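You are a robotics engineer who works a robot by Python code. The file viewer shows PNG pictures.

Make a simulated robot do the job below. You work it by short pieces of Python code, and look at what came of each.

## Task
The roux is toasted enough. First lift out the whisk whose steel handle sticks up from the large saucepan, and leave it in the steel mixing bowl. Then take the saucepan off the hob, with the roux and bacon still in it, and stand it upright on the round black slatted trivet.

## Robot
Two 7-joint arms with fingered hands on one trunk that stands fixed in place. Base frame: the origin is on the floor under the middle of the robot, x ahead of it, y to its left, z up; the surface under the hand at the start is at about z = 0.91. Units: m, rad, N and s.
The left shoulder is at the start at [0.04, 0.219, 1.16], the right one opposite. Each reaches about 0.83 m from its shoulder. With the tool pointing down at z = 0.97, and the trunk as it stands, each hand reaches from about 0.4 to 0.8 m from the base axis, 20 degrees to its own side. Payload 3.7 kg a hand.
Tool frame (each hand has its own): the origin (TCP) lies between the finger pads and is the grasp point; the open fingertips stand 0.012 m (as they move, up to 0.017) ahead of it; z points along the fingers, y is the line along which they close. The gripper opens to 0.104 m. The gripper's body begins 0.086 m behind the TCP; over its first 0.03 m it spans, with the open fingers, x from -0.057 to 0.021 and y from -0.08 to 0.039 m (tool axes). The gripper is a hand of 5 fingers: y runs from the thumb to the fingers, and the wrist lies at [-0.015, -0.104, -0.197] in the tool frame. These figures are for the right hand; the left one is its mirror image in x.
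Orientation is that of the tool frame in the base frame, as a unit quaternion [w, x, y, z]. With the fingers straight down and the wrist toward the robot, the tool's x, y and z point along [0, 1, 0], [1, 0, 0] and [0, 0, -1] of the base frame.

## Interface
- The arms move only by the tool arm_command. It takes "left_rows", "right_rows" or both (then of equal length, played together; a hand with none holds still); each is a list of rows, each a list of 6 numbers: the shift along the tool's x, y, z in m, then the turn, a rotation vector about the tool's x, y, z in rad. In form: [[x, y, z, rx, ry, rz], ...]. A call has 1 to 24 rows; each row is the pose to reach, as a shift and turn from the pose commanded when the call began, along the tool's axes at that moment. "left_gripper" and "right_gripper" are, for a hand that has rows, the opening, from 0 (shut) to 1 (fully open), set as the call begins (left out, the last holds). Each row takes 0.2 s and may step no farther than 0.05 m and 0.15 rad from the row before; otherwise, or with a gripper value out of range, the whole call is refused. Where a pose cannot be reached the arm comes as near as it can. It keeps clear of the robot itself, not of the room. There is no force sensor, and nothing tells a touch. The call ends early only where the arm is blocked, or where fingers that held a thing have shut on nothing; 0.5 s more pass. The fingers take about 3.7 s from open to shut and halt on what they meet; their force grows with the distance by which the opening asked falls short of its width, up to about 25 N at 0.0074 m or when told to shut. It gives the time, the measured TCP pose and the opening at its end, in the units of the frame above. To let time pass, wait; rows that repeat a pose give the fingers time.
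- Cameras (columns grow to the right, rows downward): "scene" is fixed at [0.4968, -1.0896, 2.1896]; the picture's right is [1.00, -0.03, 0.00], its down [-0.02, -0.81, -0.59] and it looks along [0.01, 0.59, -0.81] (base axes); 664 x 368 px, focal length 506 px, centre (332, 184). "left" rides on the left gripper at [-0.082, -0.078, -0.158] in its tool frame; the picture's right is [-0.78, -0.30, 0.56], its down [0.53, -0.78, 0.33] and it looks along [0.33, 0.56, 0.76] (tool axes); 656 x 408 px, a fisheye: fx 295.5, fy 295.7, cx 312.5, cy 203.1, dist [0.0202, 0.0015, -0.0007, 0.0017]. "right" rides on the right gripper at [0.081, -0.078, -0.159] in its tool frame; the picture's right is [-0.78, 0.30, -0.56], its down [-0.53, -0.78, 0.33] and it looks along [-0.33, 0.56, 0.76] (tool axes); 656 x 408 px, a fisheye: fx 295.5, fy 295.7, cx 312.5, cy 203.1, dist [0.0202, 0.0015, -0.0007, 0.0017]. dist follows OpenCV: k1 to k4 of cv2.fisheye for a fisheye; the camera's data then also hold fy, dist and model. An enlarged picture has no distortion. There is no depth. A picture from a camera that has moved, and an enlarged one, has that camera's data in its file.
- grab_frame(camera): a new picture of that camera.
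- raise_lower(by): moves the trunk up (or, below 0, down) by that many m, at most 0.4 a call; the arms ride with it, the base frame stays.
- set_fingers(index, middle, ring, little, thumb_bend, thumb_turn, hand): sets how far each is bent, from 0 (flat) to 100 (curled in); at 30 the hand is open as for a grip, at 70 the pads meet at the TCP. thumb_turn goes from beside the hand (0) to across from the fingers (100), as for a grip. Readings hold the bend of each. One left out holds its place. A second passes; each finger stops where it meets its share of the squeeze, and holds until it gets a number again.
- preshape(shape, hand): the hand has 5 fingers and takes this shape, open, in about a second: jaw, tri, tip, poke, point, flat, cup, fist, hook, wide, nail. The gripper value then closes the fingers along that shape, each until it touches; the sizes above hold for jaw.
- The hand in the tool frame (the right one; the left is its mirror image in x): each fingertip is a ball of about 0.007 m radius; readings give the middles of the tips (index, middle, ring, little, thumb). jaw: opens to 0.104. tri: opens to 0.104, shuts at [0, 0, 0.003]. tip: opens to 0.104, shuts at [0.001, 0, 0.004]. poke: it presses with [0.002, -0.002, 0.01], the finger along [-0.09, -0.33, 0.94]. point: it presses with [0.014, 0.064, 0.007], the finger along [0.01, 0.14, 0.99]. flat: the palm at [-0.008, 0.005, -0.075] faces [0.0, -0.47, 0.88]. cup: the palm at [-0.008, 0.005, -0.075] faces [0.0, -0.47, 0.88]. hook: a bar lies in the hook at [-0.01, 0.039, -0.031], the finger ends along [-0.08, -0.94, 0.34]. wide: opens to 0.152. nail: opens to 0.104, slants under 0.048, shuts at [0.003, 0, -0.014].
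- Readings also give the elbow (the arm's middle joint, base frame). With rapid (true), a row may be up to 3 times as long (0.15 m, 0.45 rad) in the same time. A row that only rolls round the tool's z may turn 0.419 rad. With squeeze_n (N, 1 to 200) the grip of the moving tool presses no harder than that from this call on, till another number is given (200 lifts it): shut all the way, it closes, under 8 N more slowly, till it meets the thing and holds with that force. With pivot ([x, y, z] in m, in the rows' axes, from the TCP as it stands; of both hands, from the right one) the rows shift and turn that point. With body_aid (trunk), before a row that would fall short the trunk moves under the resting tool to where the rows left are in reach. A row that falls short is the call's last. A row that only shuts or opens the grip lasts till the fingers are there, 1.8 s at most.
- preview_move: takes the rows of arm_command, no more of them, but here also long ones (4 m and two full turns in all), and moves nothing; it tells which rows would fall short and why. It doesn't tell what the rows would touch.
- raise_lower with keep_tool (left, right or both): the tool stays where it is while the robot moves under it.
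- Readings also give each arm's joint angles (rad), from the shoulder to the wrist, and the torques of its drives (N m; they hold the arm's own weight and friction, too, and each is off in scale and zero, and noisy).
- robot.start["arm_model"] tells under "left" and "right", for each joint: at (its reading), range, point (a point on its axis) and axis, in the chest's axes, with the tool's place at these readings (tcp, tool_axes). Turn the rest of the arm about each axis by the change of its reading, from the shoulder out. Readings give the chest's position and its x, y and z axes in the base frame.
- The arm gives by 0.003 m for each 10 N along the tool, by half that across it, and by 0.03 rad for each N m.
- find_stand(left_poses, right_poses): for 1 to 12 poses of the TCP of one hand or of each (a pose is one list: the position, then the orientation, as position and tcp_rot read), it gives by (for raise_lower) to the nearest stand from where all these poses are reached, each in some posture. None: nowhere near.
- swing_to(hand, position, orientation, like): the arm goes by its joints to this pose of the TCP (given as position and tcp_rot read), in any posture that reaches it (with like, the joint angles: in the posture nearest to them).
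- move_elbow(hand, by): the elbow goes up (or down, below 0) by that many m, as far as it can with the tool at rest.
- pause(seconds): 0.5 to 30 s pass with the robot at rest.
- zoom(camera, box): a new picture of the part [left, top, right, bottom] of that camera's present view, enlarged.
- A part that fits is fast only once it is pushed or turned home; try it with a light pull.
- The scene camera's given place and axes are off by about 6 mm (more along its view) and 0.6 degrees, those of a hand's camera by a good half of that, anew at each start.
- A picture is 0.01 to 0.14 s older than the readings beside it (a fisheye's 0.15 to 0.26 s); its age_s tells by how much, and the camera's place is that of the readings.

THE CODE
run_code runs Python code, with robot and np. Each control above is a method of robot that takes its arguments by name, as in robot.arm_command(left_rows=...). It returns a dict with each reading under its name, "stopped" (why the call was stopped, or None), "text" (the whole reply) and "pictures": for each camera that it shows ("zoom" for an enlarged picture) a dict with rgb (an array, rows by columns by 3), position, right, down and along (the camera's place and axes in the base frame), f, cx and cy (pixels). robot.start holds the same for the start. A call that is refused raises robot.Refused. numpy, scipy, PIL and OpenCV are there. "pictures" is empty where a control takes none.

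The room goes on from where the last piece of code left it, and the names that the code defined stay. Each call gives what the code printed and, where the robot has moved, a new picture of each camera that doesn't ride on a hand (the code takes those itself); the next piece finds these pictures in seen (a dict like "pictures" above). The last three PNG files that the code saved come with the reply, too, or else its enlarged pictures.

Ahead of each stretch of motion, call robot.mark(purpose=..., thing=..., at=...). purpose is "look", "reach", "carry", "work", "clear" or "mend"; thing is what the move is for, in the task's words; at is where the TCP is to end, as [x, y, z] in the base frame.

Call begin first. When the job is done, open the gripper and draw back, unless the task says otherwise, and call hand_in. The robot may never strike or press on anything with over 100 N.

Request:
begin()

```text
The code runs in /workdir/runs/start0.
t: 0.0
left_position: [0.3578, -0.0452, 1.2983]
left_tcp_rot: [-0.001, 0.707, 0.707, 0.0]
left_gripper_width: 0.1038
left_shape: jaw
left_bend: [30.0, 30.0, 30.0, 30.0, 30.0, 97.0]
left_fingertips: [[-0.006, 0.0581, 0.0028], [0.0103, 0.0595, 0.004], [0.0278, 0.0599, -0.0001], [0.043, 0.0564, -0.0186], [-0.0001, -0.0593, 0.0025]]
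left_joint angles: [2.567, 0.175, -1.56, 1.532, 1.915, -1.651, 1.375]
left_joint torques: [8.85, 3.67, 4.13, -4.72, -0.75, 0.31, -0.03]
left_elbow: [0.2133, 0.2567, 1.4263]
right_position: [0.2954, -0.4432, 1.2346]
right_tcp_rot: [-0.001, 0.707, 0.707, 0.0]
right_gripper_width: 0.1036
right_shape: jaw
right_bend: [30.0, 30.0, 30.0, 30.0, 30.0, 97.0]
right_fingertips: [[0.006, 0.0578, 0.0035], [-0.0101, 0.0595, 0.0036], [-0.0281, 0.0588, 0.0001], [-0.0433, 0.0567, -0.0197], [-0.0001, -0.0594, 0.0022]]
right_joint angles: [0.826, 1.772, 0.087, 1.883, 1.845, -1.761, 0.33]
right_joint torques: [2.78, 7.88, 3.83, -1.75, -0.34, 0.82, -0.03]
right_elbow: [0.0059, -0.5294, 1.2165]
trunk travel left (down, up): [-0.397, 0.075]
chest position: [0.0003, -0.0027, 1.1587]
chest axes: [[1.0, -0.0002, -0.0004], [0.0002, 1.0, 0.0022], [0.0004, -0.0022, 1.0]]
at 0 s; pictures: scene
```

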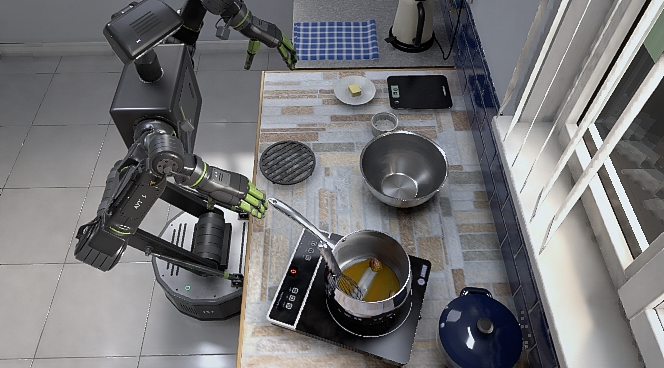

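```python
from PIL import Image
import json
print(robot.start.keys())
print(robot.start['arm_model'])
p=robot.start['pictures']['scene']
print({k:v for k,v in p.items() if k!='rgb'})
def save(p,n): Image.fromarray(np.asarray(p['rgb']).astype(np.uint8)).save(n)
z=robot.zoom(camera='scene',box=[250,180,450,330]); save(z['pictures']['zoom'],'z1.png')
print({k:v for k,v in z['pictures']['zoom'].items() if k!='rgb'}, z['pictures']['zoom']['rgb'].shape)
Z1=z['pictures']['zoom']
l=robot.grab_frame(camera='left');L0=l['pictures']['left']; save(L0,'l.png')
r=robot.grab_frame(camera='right');R0=r['pictures']['right']; save(R0,'r.png')
print({k:v for k,v in L0.items() if k!='rgb'})
print({k:v for k,v in R0.items() if k!='rgb'})
```

```text
dict_keys(['stopped', 'text', 't', 'left_position', 'left_tcp_rot', 'left_gripper_width', 'left_shape', 'left_bend', 'left_fingertips', 'left_joint angles', 'left_joint torques', 'left_elbow', 'right_position', 'right_tcp_rot', 'right_gripper_width', 'right_shape', 'right_bend', 'right_fingertips', 'right_joint angles', 'right_joint torques', 'right_elbow', 'trunk travel left (down, up)', 'chest position', 'chest axes', 'pictures', 'arm_model'])
{'left': {'at': [2.5679, 0.17488, -1.56067, 1.53257, 1.91498, -1.65178, 1.37549], 'range': [[-1.15192, 2.96706], [-0.40143, 2.56563], [-2.56563, 2.56563], [0.03491, 2.51327], [-2.86234, 2.86234], [-2.00713, 2.00713], [-3.00197, 3.00197]], 'point': [[0.0396, 0.1532, 0.0003], [0.0396, 0.2217, 0.0001], [0.0904, 0.2384, 0.0788], [0.2107, 0.2578, 0.2655], [0.2313, 0.1705, 0.2993], [0.2524, -0.024, 0.3362], [0.2855, -0.0242, 0.2923]], 'axis': [[0.0, -1.0, 0.0022], [-0.8401, 0.0012, 0.5424], [-0.5341, -0.1758, -0.8269], [0.8411, -0.0112, -0.5408], [-0.1061, 0.9769, -0.1853], [-0.7831, -0.197, -0.5899], [-0.6022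, 0.0032, 0.7983]], 'slides': [False, False, False, False, False, False, False], 'tcp': [0.3569, -0.0398, 0.1391], 'tool_axes': [[-0.0005, 1.0, -0.0044], [1.0, 0.0005, 0.0005], [0.0005, -0.0044, -1.0]]}, 'right': {'at': [0.82537, 1.77116, 0.08727, 1.88373, 1.84499, -1.76104, 0.32899], 'range': [[-1.15192, 2.96706], [-0.40143, 2.56563], [-2.56563, 2.56563], [0.03491, 2.51327], [-2.86234, 2.86234], [-2.00713, 2.00713], [-3.00197, 3.00197]], 'point': [[0.0396, -0.1481, 0.0009], [0.0396, -0.2166, 0.0011], [0.0257, -0.3098, 0.0141], [0.0054, -0.527, 0.0604], [0.0653, -0.5155, 0.1343], [0.1903, -0.4519, 0.2756], [0.2234, -0.452, 0.2317]], 'axis': [[0.0, -1.0, 0.0022], [-0.6781, -0.0016, -0.735], [-0.1462, -0.9797, 0.1371], [-0.7766, 0.1995, 0.5975], [0.628, 0.3197, 0.7095], [0.258, -0.9457, 0.1978], [0.6021, -0.0028, -0.7984]], 'slides': [False, False, False, False, False, False, False], 'tcp': [0.2948, -0.4376, 0.0783], 'tool_axes': [[0.0, 1.0, -0.0034], [1.0, 0.0, 0.0004], [0.0004, -0.0034, -1.0]]}}
{'position': array([ 0.4968, -1.0896,  2.1896]), 'right': array([ 0.9997, -0.0253,  0.    ]), 'down': array([-0.0205, -0.8087, -0.5878]), 'along': array([ 0.0149,  0.5876, -0.809 ]), 'f': 505.5, 'cx': 332.0, 'cy': 184.0, 'age_s': 0.044}
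{'position': array([ 0.4968, -1.0896,  2.1896]), 'right': array([ 0.9997, -0.0253,  0.    ]), 'down': array([-0.0205, -0.8087, -0.5878]), 'along': array([ 0.0149,  0.5876, -0.809 ]), 'f': 1240.2, 'cx': 287.8, 'cy': 9.8, 'age_s': 0.044} (368, 664, 3)
{'position': array([ 0.278 , -0.1287,  1.4557]), 'right': array([-0.2952, -0.7764, -0.5568]), 'down': array([-0.7779,  0.5337, -0.3318]), 'along': array([ 0.5548,  0.3352, -0.7615]), 'f': 295.5, 'cx': 312.5, 'cy': 203.1, 'fy': 295.7, 'dist': array([ 0.0202,  0.0015, -0.0007,  0.0017]), 'model': 'fisheye', 'age_s': 0.179}
{'position': array([ 0.2177, -0.3606,  1.3931]), 'right': array([ 0.2965, -0.7775,  0.5546]), 'down': array([-0.7778, -0.5335, -0.3322]), 'along': array([ 0.5542, -0.3329, -0.7629]), 'f': 295.5, 'cx': 312.5, 'cy': 203.1, 'fy': 295.7, 'dist': array([ 0.0202,  0.0015, -0.0007,  0.0017]), 'model': 'fisheye', 'age_s': 0.185}
at 0 s; pictures: z1.png, l.png, r.png
```

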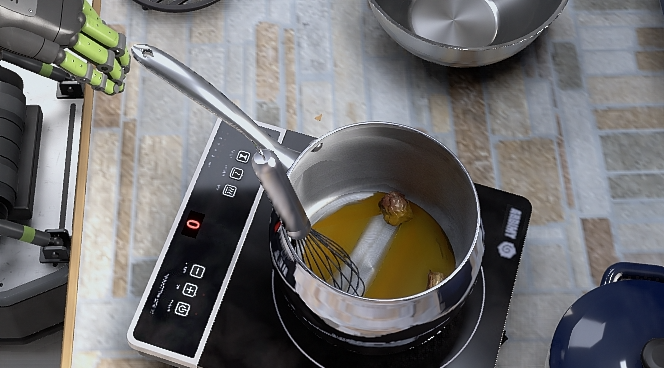

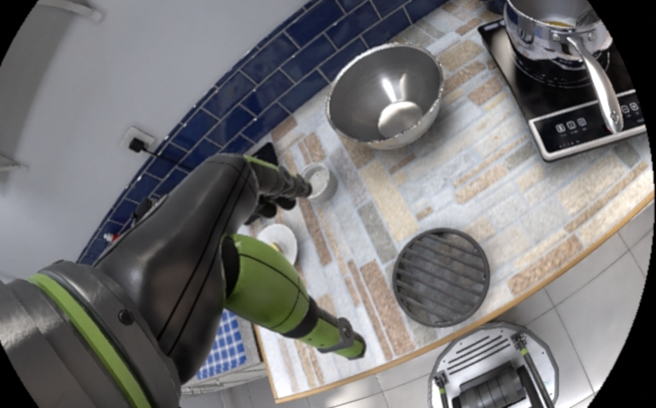

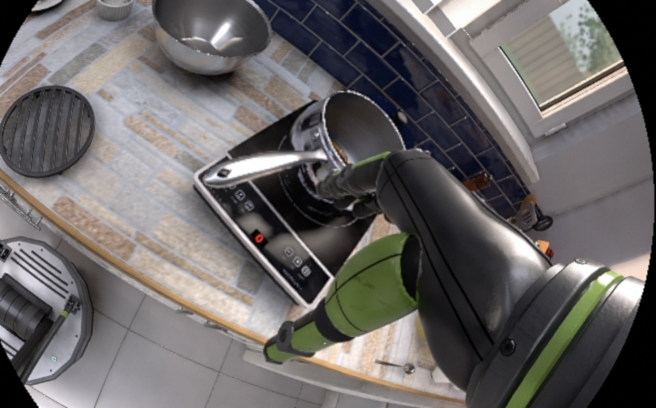

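```python
import cv2
def zoom(cam,box,n=None):
    p=robot.zoom(camera=cam,box=box)['pictures']['zoom']
    if n: save(p,n)
    return p
def ray(p,u,v):
    if p.get('model')=='fisheye':
        K=np.array([[p['f'],0,p['cx']],[0,p['fy'],p['cy']],[0,0,1.]])
        xy=cv2.fisheye.undistortPoints(np.array([[[u,v]]],float),K,np.array(p['dist'],float))[0,0]
    else:
        xy=[(u-p['cx'])/p['f'],(v-p['cy'])/p.get('fy',p['f'])]
    d=np.array(p['right'])*xy[0]+np.array(p['down'])*xy[1]+np.array(p['along'])
    return np.array(p['position']),d/np.linalg.norm(d)
def proj(p,X):
    d=np.array(X)-p['position']
    c=np.array([d@p['right'],d@p['down'],d@p['along']])
    if p.get('model')=='fisheye':
        r=np.hypot(c[0],c[1]);th=np.arctan2(r,c[2]);k=p['dist']
        td=th*(1+k[0]*th**2+k[1]*th**4+k[2]*th**6+k[3]*th**8)
        return np.array([p['cx']+p['f']*td*c[0]/r,p['cy']+p['fy']*td*c[1]/r])
    return np.array([p['cx']+p['f']*c[0]/c[2],p['cy']+p.get('fy',p['f'])*c[1]/c[2]])
def onz(p,u,v,z):
    o,d=ray(p,u,v);return o+d*(z-o[2])/d[2]
def tri(*obs):
    A=np.zeros((3,3));b=np.zeros(3);rs=[ray(*o) for o in obs]
    for o,d in rs:
        M=np.eye(3)-np.outer(d,d);A+=M;b+=M@o
    X=np.linalg.solve(A,b)
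    return X,[float(np.linalg.norm(np.cross(X-o,d))) for o,d in rs]
np.set_printoptions(precision=4,suppress=True)
S0=robot.start['pictures']['scene']
ZS=zoom('scene',[255,190,395,300],'a.png')
ZL=zoom('left',[490,0,656,150],'b.png')
ZR=zoom('right',[190,80,410,230],'c.png')
for p in (ZS,ZL,ZR):print({k:v for k,v in p.items() if k!='rgb'},p['rgb'].shape)
```

```text
{'position': array([ 0.4968, -1.0896,  2.1896]), 'right': array([ 0.9997, -0.0253,  0.    ]), 'down': array([-0.0205, -0.8087, -0.5878]), 'along': array([ 0.0149,  0.5876, -0.809 ]), 'f': 1691.2, 'cx': 355.4, 'cy': -20.1, 'age_s': 0.044} (368, 664, 3)
{'position': array([ 0.278 , -0.1287,  1.4557]), 'right': array([-0.2952, -0.7764, -0.5568]), 'down': array([-0.7779,  0.5337, -0.3318]), 'along': array([ 0.5548,  0.3352, -0.7615]), 'f': 338.3, 'cx': -69.7, 'cy': 725.4, 'age_s': 0.179} (656, 656, 3)
{'position': array([ 0.2177, -0.3606,  1.3931]), 'right': array([ 0.2965, -0.7775,  0.5546]), 'down': array([-0.7778, -0.5335, -0.3322]), 'along': array([ 0.5542, -0.3329, -0.7629]), 'f': 792.4, 'cx': 368.7, 'cy': 475.0, 'age_s': 0.185} (656, 656, 3)
at 0 s; pictures: a.png, b.png, c.png
```

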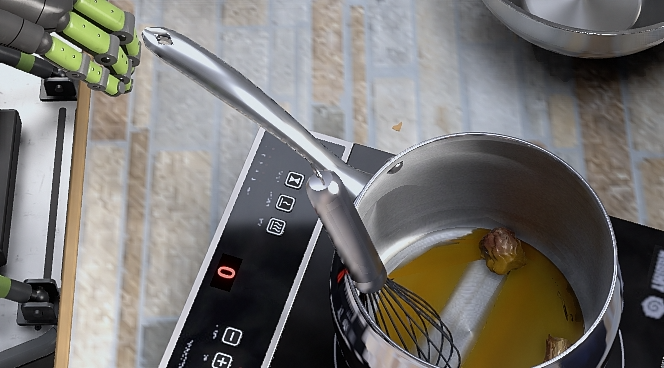

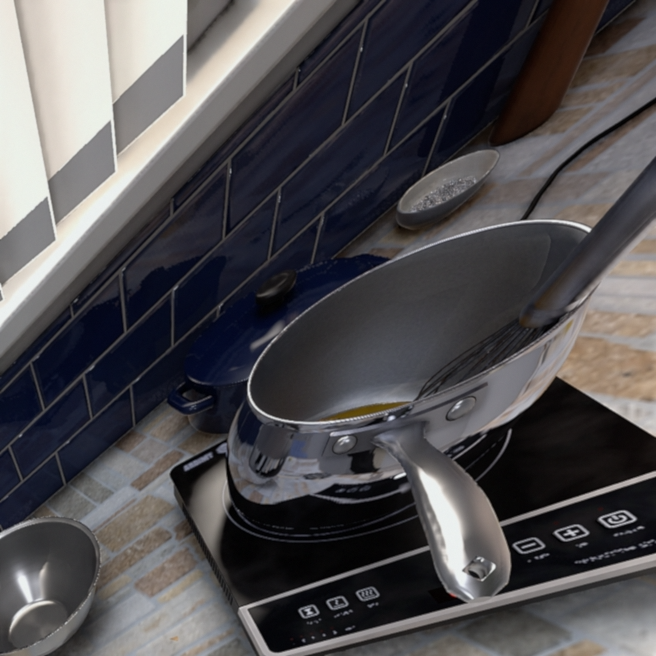

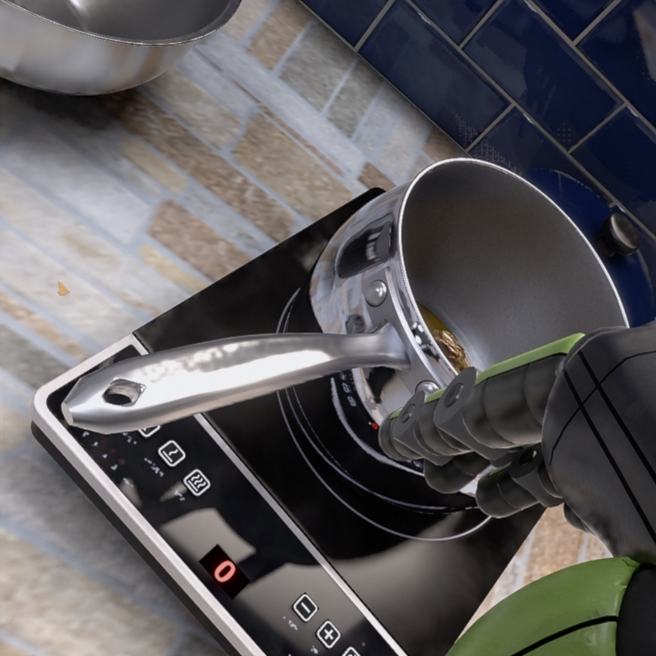

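```python
pts={'hole':[(ZS,163,40),(ZL,479,568),(ZR,121,391)],
'zero':[(ZS,227,272),(ZR,225,572)],
'b2':[(ZS,285,203),(ZL,337,603),(ZR,171,453)],
'b3':[(ZS,276,226),(ZL,367,594),(ZR,196,482)],
'minus':[(ZS,232,336),(ZL,529,545),(ZR,304,606)],
'rivL':[(ZL,345,442),(ZR,376,292)],
'rivR':[(ZL,461,408),(ZR,427,392)]}
for k,v in pts.items():
    X,e=tri(*v);print(k,X,np.round(e,4))
ZL2=zoom('left',[570,0,656,90],'a.png')
ZS2=zoom('scene',[245,115,455,225],'b.png')
ZL3=zoom('left',[310,30,500,340],'c.png')
```

```text
hole [ 0.3708 -0.3738  1.1371] [0.0028 0.0019 0.004 ]
zero [ 0.4102 -0.4832  0.9628] [0.0004 0.0004]
b2 [ 0.4571 -0.4226  0.9663] [0.002  0.0014 0.0027]
b3 [ 0.4497 -0.4438  0.9663] [0.0016 0.0013 0.0023]
minus [ 0.4161 -0.5391  0.9669] [0.0014 0.0015 0.0018]
rivL [ 0.5367 -0.4545  1.0983] [0.0001 0.0001]
rivR [ 0.5015 -0.5048  1.0961] [0.0003 0.0003]
at 0 s; pictures: a.png, b.png, c.png
```

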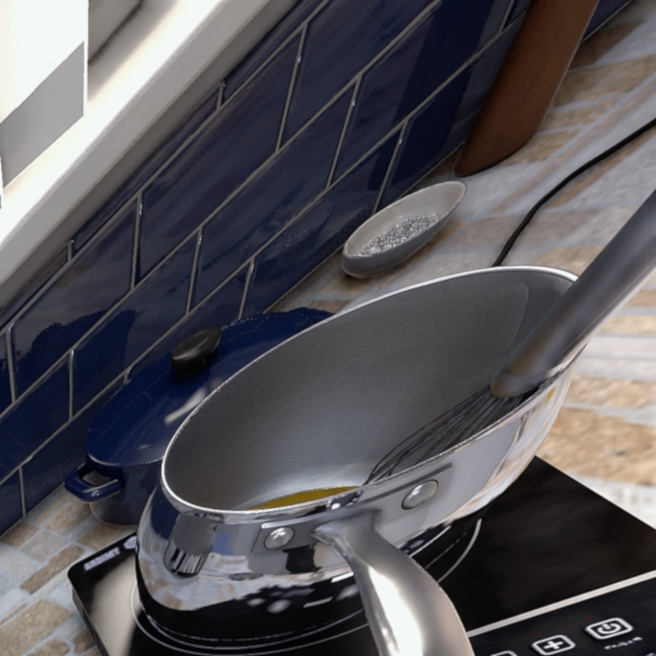

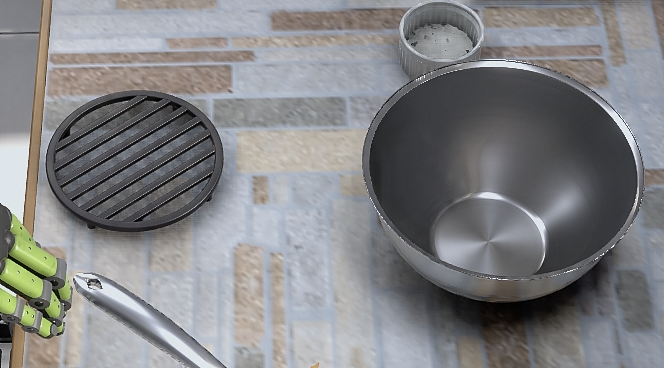

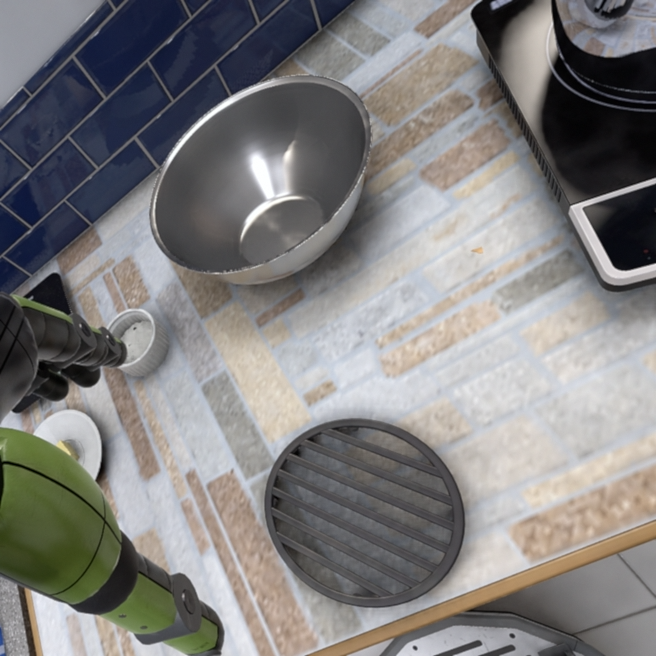

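```python
from scipy.optimize import least_squares
def fitcirc(obs,x0):
    def res(x):
        r=[]
        for p,l in obs:
            for u,v in l:
                P=onz(p,u,v,x[2]); r.append(np.hypot(P[0]-x[0],P[1]-x[1])-x[3])
        return r
    s=least_squares(res,x0);return s.x,np.round(s.fun,4)
pan,e=fitcirc([(Z1,[(380,122),(330,132),(480,225),(460,163),(380,301),(330,287),(440,286),(470,255),(420,130)]),
 (ZR,[(460,159),(415,178),(398,235),(410,300),(520,180),(580,240),(622,310)]),
 (ZL,[(248,395),(270,345),(350,286),(450,240),(540,221),(300,423),(400,410),(480,375)])],[.57,-.52,1.11,.1]);print(pan,e)
bowl,e=fitcirc([(ZS2,[(363,165),(490,60),(643,170),(510,278),(400,93),(600,95),(410,245),(610,245)]),(ZL3,[(151,215),(300,75),(370,130),(225,273),(200,121),(330,220)])],[.68,-.2,1.03,.12]);print(bowl,e)
triv,e=fitcirc([(ZS2,[(47,162),(135,91),(223,155),(130,228)]),(ZL3,[(265,505),(355,419),(464,515),(375,606)])],[.4,-.1,.93,.08]);print(triv,e)
print('crumb',tri((ZS,398,126),(ZR,63,289),(ZL3,477,250)))
def circ(c,n=60): return [np.array([c[0]+c[3]*np.cos(a),c[1]+c[3]*np.sin(a),c[2]]) for a in np.linspace(0,2*np.pi,n)]
def over(p,P,n,s=1.5):
    im=cv2.resize(np.asarray(p['rgb']).astype(np.uint8),None,fx=s,fy=s,interpolation=cv2.INTER_CUBIC)
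    for X in P:
        u=(proj(p,X)+.5)*s-.5
        if np.all(np.abs(u)<5000): cv2.circle(im,(int(round(u[0])),int(round(u[1]))),1,(255,0,0),-1)
    Image.fromarray(im).save(n)
P=circ(pan)+circ(bowl)+circ(triv)
over(S0,P,'a.png',2);over(R0,P,'b.png',2);over(L0,P,'c.png',2)
```

```text
[ 0.6012 -0.541   1.1088  0.0964] [-0.0023 -0.001  -0.0008 -0.0038  0.0008  0.0015  0.0003 -0.0004 -0.0016
  0.0046  0.0027 -0.0001 -0.0008  0.0045  0.0003  0.0042  0.0002 -0.
 -0.0048 -0.0025 -0.0008 -0.0011  0.0019 -0.001 ]
[ 0.7322 -0.1752  1.0266  0.1294] [ 0.0014 -0.0018 -0.0013 -0.0002 -0.0037 -0.0004  0.0016 -0.0018  0.0024
  0.0012 -0.0017  0.002   0.0022  0.0003]
[ 0.3792 -0.0721  0.9164  0.0897] [-0.0013 -0.0005  0.0006 -0.0009  0.0002 -0.0004  0.0013  0.001 ]
crumb (array([ 0.5554, -0.3132,  0.9034]), [0.0027083267006189726, 0.0030285675604609405, 0.000945193807037548])
at 0 s; pictures: a.png, b.png, c.png
```

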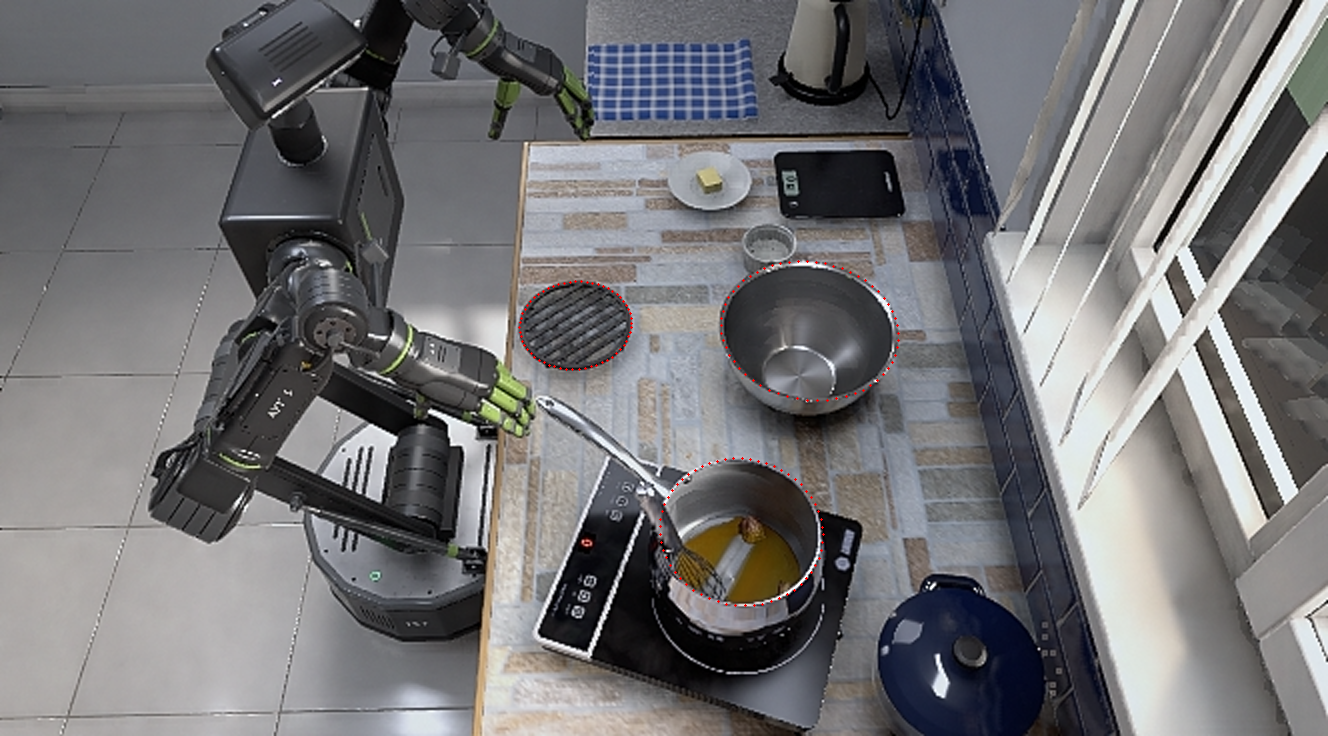

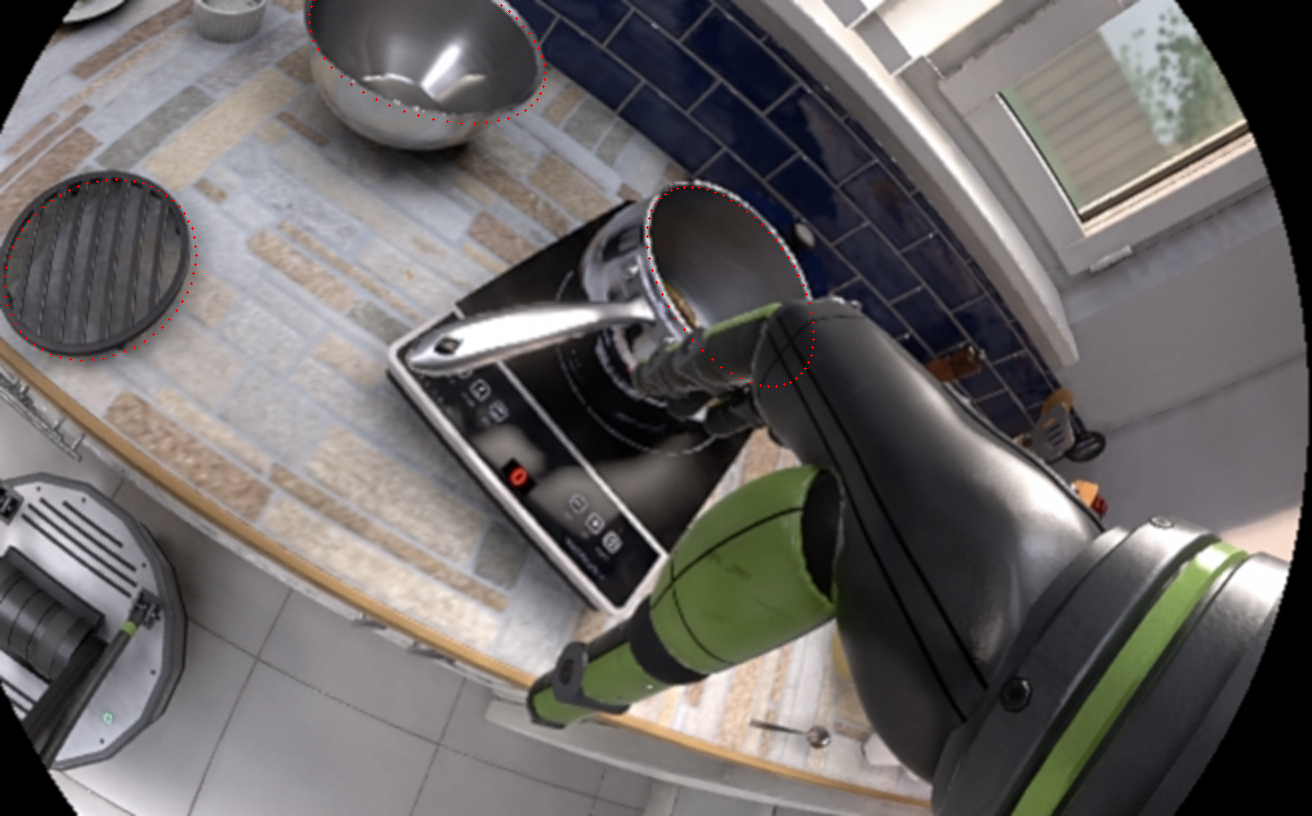

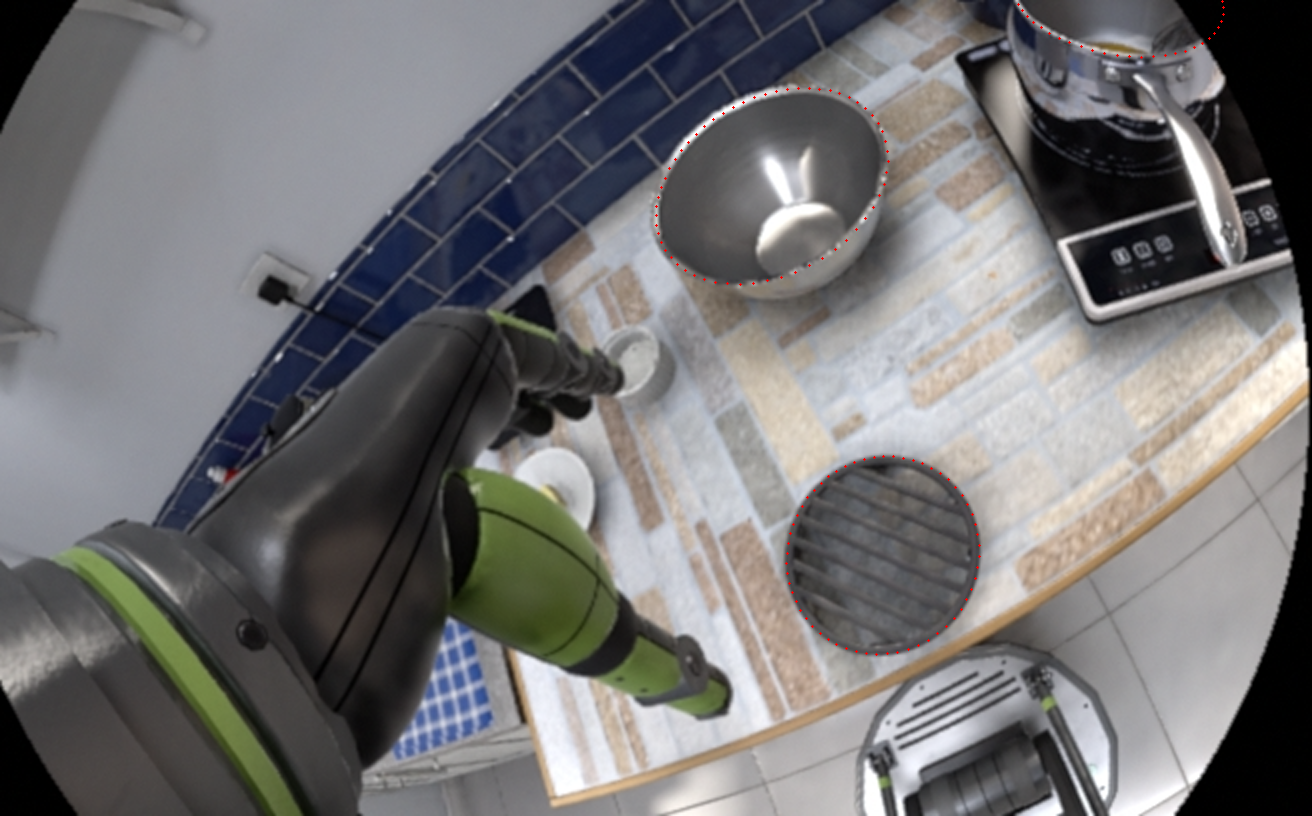

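```python
ZR2=zoom('right',[380,120,460,180],'a.png')
ZS3=zoom('scene',[300,232,400,310],'b.png')
ZL4=zoom('left',[560,0,656,60],'c.png')
print(tri((ZS,371,279),(ZL,533,317)))
```

```text
(array([ 0.5234, -0.5626,  1.1091]), [0.002509637441978818, 0.0025096374419788796])
at 0 s; pictures: a.png, b.png, c.png
```

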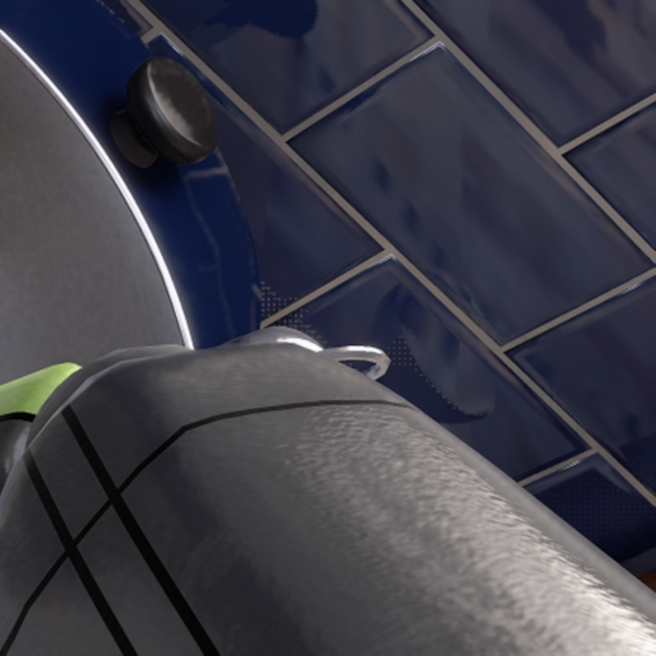

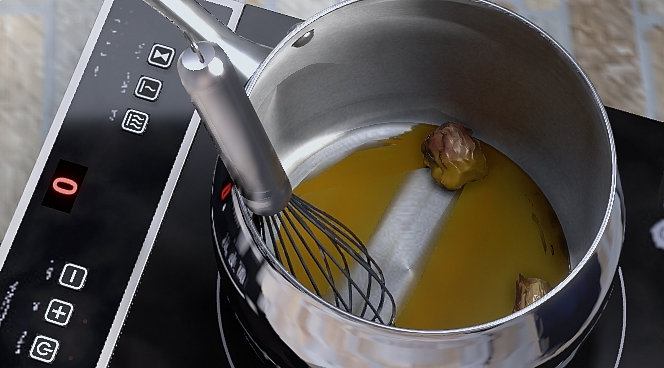

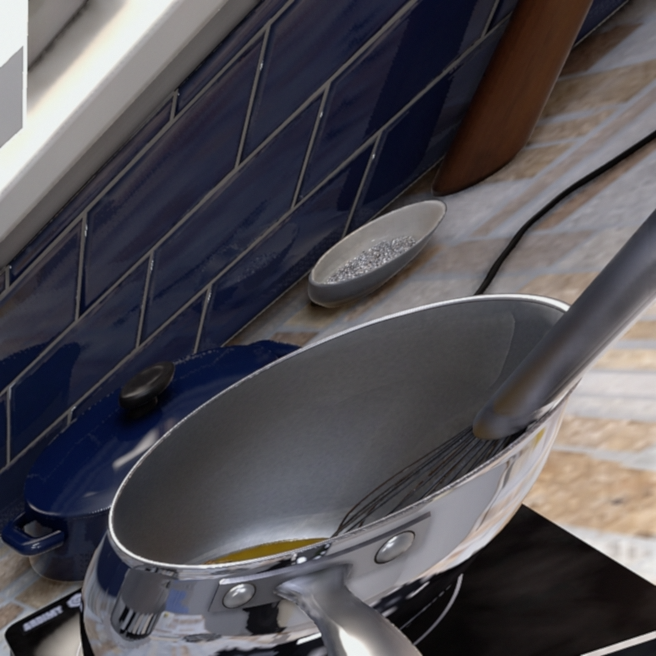

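```python
from scipy.spatial.transform import Rotation as Rot
pts['crumb']=[(ZS,398,126),(ZR,63,289),(ZL3,477,250)]
def camid(p):
    for i,q in enumerate((S0,L0,R0)):
        if np.linalg.norm(np.array(p['position'])-q['position'])<1e-3: return i
def corr(p,x):
    i=camid(p);d=x[6*i:6*i+6];Rm=Rot.from_rotvec(d[3:]).as_matrix()
    q=dict(p);q['position']=p['position']+d[:3]
    for k in('right','down','along'):q[k]=Rm@p[k]
    return q
def res(x):
    r=[]
    for k,v in pts.items():
        ob=[(corr(p,x),u,w) for p,u,w in v]
        X,_=tri(*ob)
        for p,u,w in ob:r+=list((proj(p,X)-[u,w])/1.5)
    sg=np.array([.004]*3+[.006]*3+([.002]*3+[.004]*3)*2)
    return np.r_[r,x/sg]
s=least_squares(res,np.zeros(18));CX=s.x;print(CX.reshape(3,6),np.abs(s.fun).max())
C=lambda p:corr(p,CX)
for k,v in pts.items():
    X,e=tri(*[(C(p),u,w) for p,u,w in v]);print(k,X,np.round(e,4))
wb=tri((C(ZS3),268,196),(C(ZL4),497,424));print('wb',wb)
wt=tri((C(ZS3),201,60),(C(ZR2),318,372));print('wt',wt)
wl=tri((C(ZS3),186,37),(C(ZR2),388,364));print('wl',wl)
d=wt[0]-wb[0];print(np.linalg.norm(d),d/np.linalg.norm(d))
print(proj(C(ZL4),wb[0]+.6*d),proj(C(ZL4),wb[0]+.7*d))
print('diam',55/ZS3['f']*((wb[0]+.5*d-ZS3['position'])@ZS3['along']))
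ZR3=zoom('right',[195,130,335,205],'a.png')
ZS4=zoom('scene',[262,190,345,255],'b.png')
ZL5=zoom('left',[560,30,640,140],'c.png')
```

```text
[[-0.0003  0.0023  0.0019  0.0054  0.003   0.0003]
 [-0.0002  0.0002  0.0004 -0.0009  0.0012 -0.0021]
 [ 0.0002 -0.0008 -0.0009  0.0014 -0.0016  0.0013]] 0.9038854074987098
hole [ 0.3673 -0.3703  1.1453] [0.0002 0.0001 0.0004]
zero [ 0.4059 -0.4788  0.9759] [0.0006 0.0006]
b2 [ 0.4524 -0.4184  0.9771] [0.0001 0.0002 0.0001]
b3 [ 0.4451 -0.4392  0.977 ] [0.0001 0.0002 0.0003]
minus [ 0.4121 -0.5331  0.9769] [0.0008 0.0008 0.0004]
rivL [ 0.5342 -0.4535  1.1007] [0. 0.]
rivR [ 0.4987 -0.503   1.099 ] [0.0004 0.0004]
crumb [ 0.5492 -0.311   0.9155] [0.0005 0.0003 0.0003]
wb (array([ 0.5177, -0.5563,  1.1154]), [0.0008687921396447345, 0.0008687921396448303])
wt (array([ 0.4866, -0.5425,  1.2291]), [0.0008881683139571018, 0.0008881683139569864])
wl (array([ 0.4789, -0.5404,  1.2442]), [0.0008980789679060421, 0.0008980789679061674])
0.118730103444831 [-0.2619  0.116   0.9581]
[662.1893 243.8143] [699.7905 202.2167]
diam 0.02630070510136186
at 0 s; pictures: a.png, b.png, c.png
```

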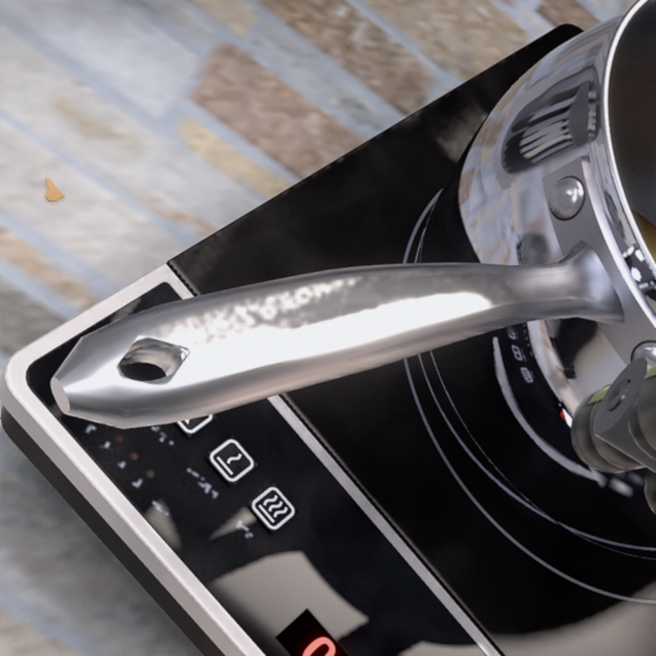

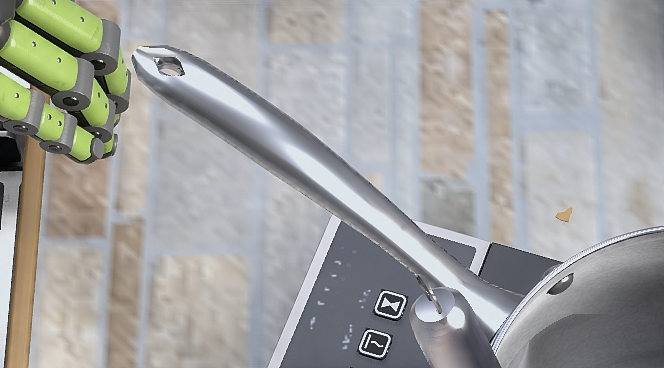

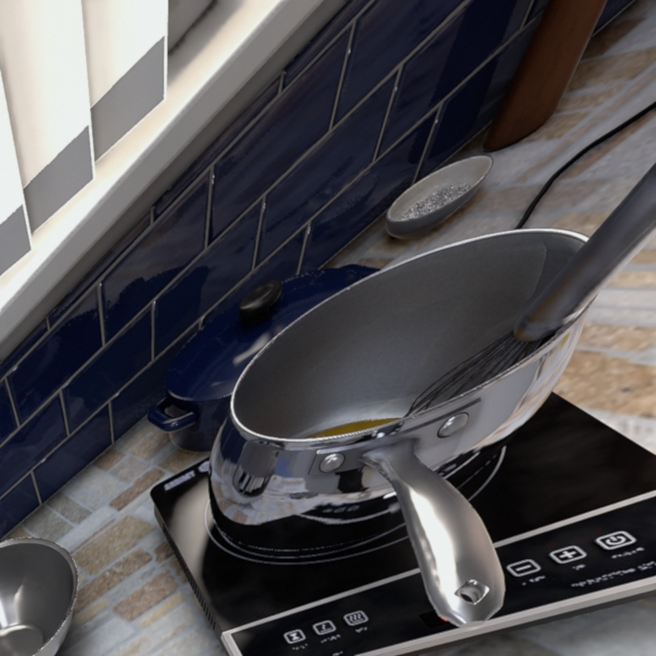

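```python
pan,e=fitcirc([(C(Z1),[(380,122),(330,132),(480,225),(460,163),(380,301),(330,287),(440,286),(470,255),(420,130)]),
 (C(ZR),[(460,159),(415,178),(398,235),(410,300),(520,180),(580,240),(622,310)]),
 (C(ZL),[(248,395),(270,345),(350,286),(450,240),(540,221),(300,423),(400,410),(480,375)])],[.57,-.52,1.11,.1]);print(pan,e)
bowl,e=fitcirc([(C(ZS2),[(363,165),(490,60),(643,170),(510,278),(400,93),(600,95),(410,245),(610,245)]),(C(ZL3),[(151,215),(300,75),(370,130),(225,273),(200,121),(330,220)]),(C(ZR),[(160,45),(60,28),(225,20)])],[.68,-.2,1.03,.12]);print(bowl,e)
triv,e=fitcirc([(C(ZS2),[(47,162),(135,91),(223,155),(130,228)]),(C(ZL3),[(265,505),(355,419),(464,515),(375,606)])],[.4,-.1,.93,.08]);print(triv,e)
bb,e=fitcirc([(C(ZS2),[(430,240),(490,192),(548,240),(450,205),(530,207)]),(C(ZL3),[(239,238),(295,196),(324,215),(260,208)])],[.72,-.17,.92,.055]);print(bb,e)
H1=zoom('scene',[175,150,285,225],'a.png')
H2=zoom('scene',[205,0,315,80],'b.png')
H3=zoom('right',[250,130,470,380],'c.png')
```

```text
[ 0.596  -0.5352  1.1142  0.0951] [ 0.0013  0.0016  0.0014 -0.0003  0.0002  0.0004  0.0008  0.0011  0.0023
  0.0012 -0.0004 -0.0022 -0.0018  0.0017 -0.0012  0.0039 -0.0009 -0.0012
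 -0.0054 -0.0023 -0.     -0.0016  0.0019 -0.0005]
[ 0.7252 -0.1713  1.0352  0.1283] [-0.0004  0.0024  0.0016 -0.0019 -0.0023  0.0042 -0.0013 -0.0012 -0.0042
  0.0014  0.0017  0.0003 -0.0028  0.0025 -0.0003  0.0005 -0.0002]
[ 0.3755 -0.074   0.9371  0.0877] [-0.0008  0.0016  0.0024 -0.0001 -0.0022 -0.002   0.001   0.0001]
[ 0.7262 -0.1685  0.9098  0.0591] [-0.0018  0.0039  0.0003 -0.0013  0.0038 -0.0045 -0.0002  0.0022 -0.0025]
at 0 s; pictures: a.png, b.png, c.png
```

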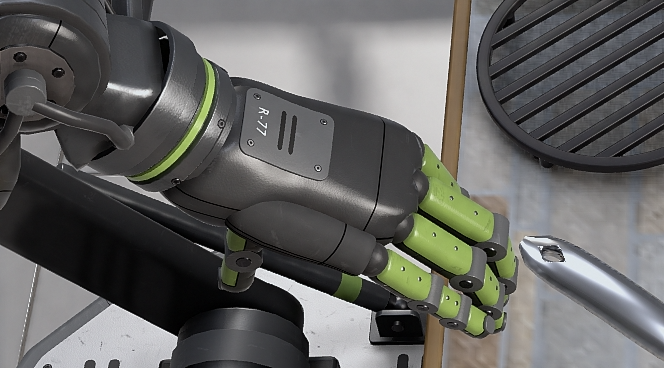

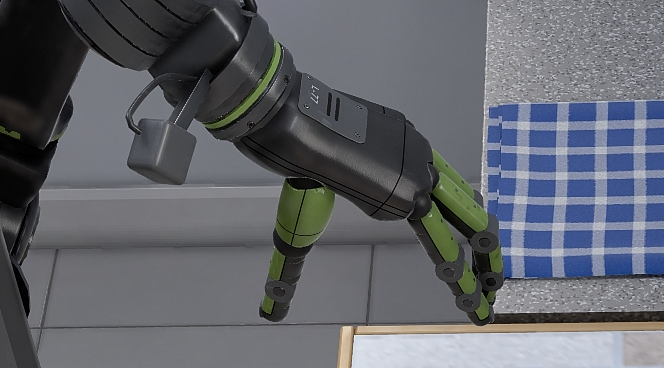

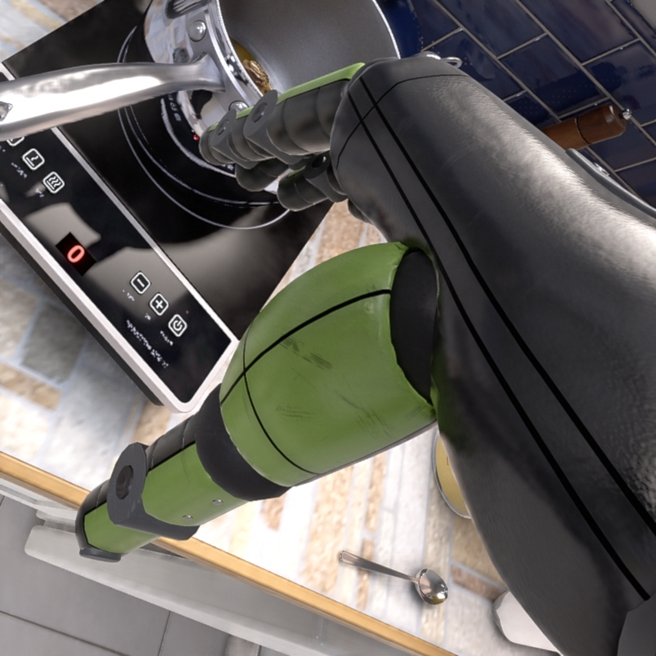

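```python
def Rq(q): return Rot.from_quat([q[1],q[2],q[3],q[0]]).as_matrix()
def qR(Rm): q=Rot.from_matrix(Rm).as_quat(); return [q[3],q[0],q[1],q[2]]
def onplane(p,u,v,P0,n):
    o,d=ray(p,u,v);return o+d*((P0-o)@n)/(d@n)
st=robot.start
Pl=np.array(st['left_position']);Rl=Rq(st['left_tcp_rot'])
for n,(u,v),x in [('mcp',(420,207),-.018),('pip',(449,272),-.016),('dip',(467,303),-.015),('tip',(483,316),-.006),('palm0',(237,145),-.02),('palm1',(280,175),-.02),('palm2',(335,192),-.02),('palm3',(375,218),-.02),('palm4',(405,219),-.02),('thb',(305,185),-.012),('thip',(279,291),-.01),('thtip',(272,313),0)]:
    X=onplane(C(H2),u,v,Pl+Rl[:,0]*x,Rl[:,0]);print(n,Rl.T@(X-Pl))
hole=tri(*[(C(p),u,w) for p,u,w in pts['hole']])[0]
hd=hole[:2]-pan[:2];print(np.linalg.norm(hd));hd=np.r_[hd/np.linalg.norm(hd),0];hn=np.array([hd[1],-hd[0],0]);print(hd,hn,np.degrees(np.arctan2(hd[1],hd[0])))
pc=np.r_[pan[:2],0]
def prof(p,l):
    for a,b in l:
        m=(np.array(a)+b)/2
        X=onplane(C(p),*m,pc,hn);o,d1=ray(C(p),*a);o,d2=ray(C(p),*b)
        dist=np.linalg.norm(X-o)
        A=onplane(C(p),*a,pc,hn);B=onplane(C(p),*b,pc,hn)
        print('s %.3f z %.4f  w %.4f'%((X-pc)@hd,X[2],dist*np.linalg.norm(d1-d2)), 'view elev in section',np.degrees(np.arctan2(-d1[2],d1@hn)).round(0))
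prof(ZS4,[((134,52),(134,70)),((193,55),(172,104)),((250,91),(224,136)),((305,128),(280,173)),((360,173),(335,212)),((405,217),(385,248)),((445,252),(428,278)),((485,280),(468,306))])
print()
prof(ZR3,[((52,380),(66,414)),((130,317),(150,427)),((220,288),(245,402)),((320,270),(340,375)),((420,264),(430,350)),((500,264),(505,327)),((555,262),(560,318))])
```

```text
mcp [-0.018   0.0305 -0.0868]
pip [-0.016   0.0426 -0.0405]
dip [-0.015   0.051  -0.0174]
tip [-0.006   0.0587  0.0001]
palm0 [-0.02   -0.0613 -0.1303]
palm1 [-0.02   -0.0415 -0.1109]
palm2 [-0.02   -0.0137 -0.0992]
palm3 [-0.02    0.0059 -0.0816]
palm4 [-0.02    0.022  -0.0806]
thb [-0.012  -0.0304 -0.0979]
thip [-0.01   -0.0544 -0.0242]
thtip [-0.     -0.0624  0.0002]
0.28198776497917527
[-0.8112  0.5848  0.    ] [0.5848 0.8112 0.    ] 144.21380093775835
s 0.303 z 1.1330  w 0.0081 view elev in section 64.0
s 0.274 z 1.1420  w 0.0235 view elev in section 64.0
s 0.244 z 1.1405  w 0.0227 view elev in section 64.0
s 0.214 z 1.1369  w 0.0224 view elev in section 64.0
s 0.185 z 1.1287  w 0.0201 view elev in section 64.0
s 0.160 z 1.1185  w 0.0160 view elev in section 64.0
s 0.138 z 1.1117  w 0.0134 view elev in section 65.0
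s 0.117 z 1.1081  w 0.0134 view elev in section 65.0

s 0.300 z 1.1376  w 0.0074 view elev in section 72.0
s 0.282 z 1.1389  w 0.0238 view elev in section 70.0
s 0.259 z 1.1394  w 0.0260 view elev in section 70.0
s 0.230 z 1.1355  w 0.0256 view elev in section 70.0
s 0.193 z 1.1255  w 0.0228 view elev in section 71.0
s 0.156 z 1.1146  w 0.0182 view elev in section 72.0
s 0.124 z 1.1027  w 0.0175 view elev in section 73.0
at 0 s; pictures: none, as the robot has not moved
```

```python
from scipy.spatial.transform import Slerp
from scipy.interpolate import CubicSpline
U=lambda v:np.array(v,float)/np.linalg.norm(v)
UP=np.array([0,0,1.])
AM=st['arm_model']['right'];CH=np.array(st['chest position']);CA=np.array(st['chest axes']).T
def fk(q,dz=0,full=False):
    T=np.eye(4);P=[]
    for i in range(7):
        p=np.array(AM['point'][i]);P.append(CH+[0,0,dz]+CA@(T[:3,:3]@p+T[:3,3]))
        Rm=Rot.from_rotvec(U(AM['axis'][i])*(q[i]-AM['at'][i])).as_matrix()
        M=np.eye(4);M[:3,:3]=Rm;M[:3,3]=p-Rm@p;T=T@M
    p=CH+[0,0,dz]+CA@(T[:3,:3]@AM['tcp']+T[:3,3]);Rm=CA@T[:3,:3]@np.array(AM['tool_axes']).T
    return (p,Rm,P) if full else (p,Rm)
LO,HI=np.array(AM['range']).T
def ik(p,Rm,q0,dz=0):
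    q0=np.clip(q0,LO+.021,HI-.021)
    def r(q):
        a,b=fk(q,dz);return np.r_[(a-p)*10,Rot.from_matrix(b.T@Rm).as_rotvec()*2,(q-q0)*.02,.004*((q-(LO+HI)/2)/(HI-LO)*2)**3]
    s=least_squares(r,q0,bounds=(LO+.02,HI-.02));return s.x,np.linalg.norm(s.fun[:6])
cmd=[np.array(st['right_position']),Rq(st['right_tcp_rot'])]
def rows_of(poses,c=None):
    c=c or cmd
    return [list(map(float,np.r_[c[1].T@(p-c[0]),Rot.from_matrix(c[1].T@Rm).as_rotvec()])) for p,Rm in poses]
def path(way,step=.035,turn=.12,c=None,ease=True):
    c=c or cmd
    W=[tuple(c)]+list(way)
    L=[max(np.linalg.norm(b[0]-a[0])/step,Rot.from_matrix(a[1].T@b[1]).magnitude()/turn,1e-3) for a,b in zip(W,W[1:])]
    t=np.r_[0,np.cumsum(L)]
    from scipy.interpolate import PchipInterpolator
    f=PchipInterpolator(t,np.array([w[0] for w in W]));g=Slerp(t,Rot.from_matrix([w[1] for w in W]))
    n=int(np.ceil(t[-1]))+(1 if ease else 0)
    w=np.ones(n)
    if ease and n>2:w[0]=w[-1]=.5
    ts=np.minimum(np.cumsum(w)/w.sum()*t[-1],t[-1])
    return [(f(x),g(x).as_matrix()) for x in ts]
last=st
def show(r):
    print('t',r['t'],'stopped',r['stopped'],'pos',r['right_position'],'err',np.array(r['right_position'])-cmd[0],'roterr',Rot.from_matrix(Rq(r['right_tcp_rot'])@cmd[1].T).as_rotvec())
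    print(' width',r['right_gripper_width'],'bend',r['right_bend'],'q',r['right_joint angles'],'tau',r['right_joint torques'],'elbow',r['right_elbow'],'chest',r['chest position'])
def go(poses,**kw):
    global last
    while poses:
        ch,poses=poses[:24],poses[24:]
        r=robot.arm_command(right_rows=rows_of(ch),**kw);last=r
        cmd[0],cmd[1]=np.array(ch[-1][0]),ch[-1][1]
        if r['stopped']: print(r['text']);break
    show(r);return r
def hdg(a): a=np.radians(a);return np.array([np.cos(a),np.sin(a),0])
def Rxz(x,z):
    x=U(x);z=U(z-x*(z@x));return np.c_[x,np.cross(z,x),z]
WB,WT=wb[0],wt[0];wa=U(WT-WB)
Rg=Rxz(wa,hdg(40));Pg=WT-.04*wa
Ppre=Pg-.09*Rg[:,2]
el=np.radians(30);u=hdg(92)
Rrel=Rxz(u*np.cos(el)+UP*np.sin(el),-UP)@Rot.from_rotvec([np.radians(-12),0,0]).as_matrix()
Prel=np.r_[bowl[:2],1.055]+u*.113
print(Rg,Pg,Rrel,Prel)
q=np.array(st['right_joint angles'])
p1=path([(Ppre,Rg)])
p2=path([(Pg,Rg),(Pg+[0.0,0,.17],Rg),(Prel+[0,0,.15],Rrel),(Prel,Rrel)],c=[Ppre,Rg])
for i,(p,Rm) in enumerate(p1+p2):
    q,e=ik(p,Rm,q)
    if i%3==0 or i==len(p1+p2)-1:print(i,p,q.round(2),round(e,3),fk(q,full=True)[2][3])
print(robot.preview_move(right_rows=rows_of([(Ppre,Rg),(Pg,Rg),(Pg+[0,0,.17],Rg),(Prel+[0,0,.15],Rrel),(Prel,Rrel)]))['text'])
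```

```text
[[-0.2619  0.6208  0.7389]
 [ 0.116  -0.7398  0.6627]
 [ 0.9581  0.2593  0.1218]] [ 0.497  -0.5471  1.1908] [[-0.0302  0.9812  0.1907]
 [ 0.8655 -0.0698  0.496 ]
 [ 0.5     0.1801 -0.8471]] [ 0.7213 -0.0583  1.055 ]
0 [ 0.2999 -0.4487  1.2328] [ 0.98  1.76 -0.08  1.86  1.84 -1.73  0.32] 0.0 [ 0.0021 -0.5311  1.2083]
3 [ 0.3269 -0.4814  1.2218] [ 1.3   1.93 -0.64  1.77  2.04 -1.33  0.25] 0.0 [-0.0513 -0.5209  1.2015]
6 [ 0.354  -0.5141  1.2109] [ 1.46  1.98 -0.99  1.68  2.26 -1.04  0.16] 0.0 [-0.069  -0.5171  1.1822]
9 [ 0.381  -0.5468  1.1999] [ 1.65  1.98 -1.33  1.6   2.53 -0.81  0.04] 0.0 [-0.0681 -0.5183  1.1552]
12 [ 0.408  -0.5795  1.189 ] [ 1.96  1.96 -1.73  1.53  2.84 -0.64 -0.13] 0.0 [-0.0527 -0.5206  1.1178]
15 [ 0.4305 -0.6068  1.1799] [ 2.53  2.02 -2.18  1.46  2.84 -0.55 -0.1 ] 0.0 [-0.0213 -0.5126  1.0531]
18 [ 0.4969 -0.5473  1.1901] [ 2.76  1.94 -2.47  1.58  2.84 -0.3  -0.11] 0.0 [ 0.0165 -0.5198  1.0583]
21 [ 0.497  -0.5471  1.3022] [ 2.44  1.73 -2.04  1.55  2.56 -0.28  0.38] 0.001 [ 0.0258 -0.5354  1.1288]
24 [ 0.4995 -0.5418  1.3601] [ 2.4   1.61 -1.85  1.44  2.29 -0.44  0.66] 0.0 [ 0.0475 -0.5371  1.1595]
27 [ 0.5313 -0.4723  1.3496] [ 2.36  1.5  -1.84  1.48  2.14 -0.51  0.73] 0.0 [ 0.0735 -0.5343  1.186 ]
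30 [ 0.5867 -0.3518  1.3276] [ 2.34  1.26 -1.92  1.55  1.86 -0.47  1.  ] 0.0 [ 0.1272 -0.5157  1.2339]
33 [ 0.6482 -0.2176  1.2957] [ 2.26  0.89 -1.97  1.45  1.7  -0.47  1.21] 0.0 [ 0.2088 -0.4548  1.2897]
36 [ 0.6988 -0.1074  1.2553] [ 2.13  0.53 -1.91  1.15  1.77 -0.6   1.07] 0.0 [ 0.2844 -0.3628  1.303 ]
39 [ 0.7212 -0.0585  1.2079] [ 2.    0.29 -1.82  0.83  1.87 -0.79  0.77] 0.0 [ 0.3233 -0.2903  1.2844]
42 [ 0.7213 -0.0583  1.1164] [ 1.9   0.35 -1.91  1.01  1.73 -0.61  0.92] 0.0 [ 0.3293 -0.3116  1.2526]
44 [ 0.7213 -0.0583  1.055 ] [ 1.83  0.37 -1.96  1.06  1.61 -0.5   1.03] 0.0 [ 0.3344 -0.3166  1.2286]
every row is in reach
right fingertips at the last pose, as now bent (base frame): [[0.779, -0.054, 1.068], [0.781, -0.069, 1.058], [0.78, -0.085, 1.053], [0.775, -0.108, 1.062], [0.664, -0.052, 1.044]]
at 0 s; pictures: scene
```

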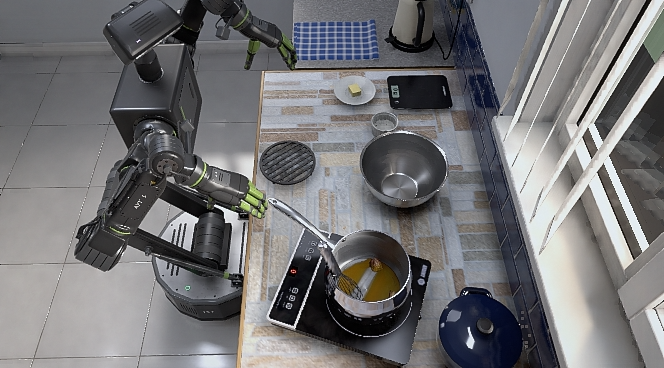

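```python
Ppre=Pg-.075*Rg[:,2]
p1=path([(Ppre,Rg)],turn=.135)
tips=np.array(st['right_fingertips'])
def dline(X,A,B):
    t=np.clip((X-A)@(B-A)/((B-A)@(B-A)),0,1);return np.linalg.norm(X-A-t*(B-A))
print(len(p1),min(dline(p+Rm@t,WB,WT) for p,Rm in p1 for t in tips))
robot.mark(purpose='reach',thing='whisk',at=list(map(float,Pg)))
r=go(p1,right_gripper=0.75)
R1=robot.grab_frame(camera='right')['pictures']['right']
over(R1,[WB+t*(WT-WB) for t in np.linspace(-1.2,1,23)]+circ(pan),'a.png',2)
```

```text
15 0.05248476158024511
t 4.2 stopped None pos [0.4421, -0.5971, 1.1831] err [ 0.0005 -0.0003  0.0014] roterr [-0.0028  0.0052 -0.0033]
 width 0.0788 bend [40.0, 40.0, 40.0, 40.0, 39.0, 99.0] q [2.525, 2.004, -2.194, 1.508, 2.843, -0.492, -0.094] tau [3.39, -12.62, 6.48, 2.97, 0.29, 0.16, -0.07] elbow [-0.0224, -0.5144, 1.0568] chest [0.0011, -0.0021, 1.1603]
at 4 s; pictures: scene, a.png
```

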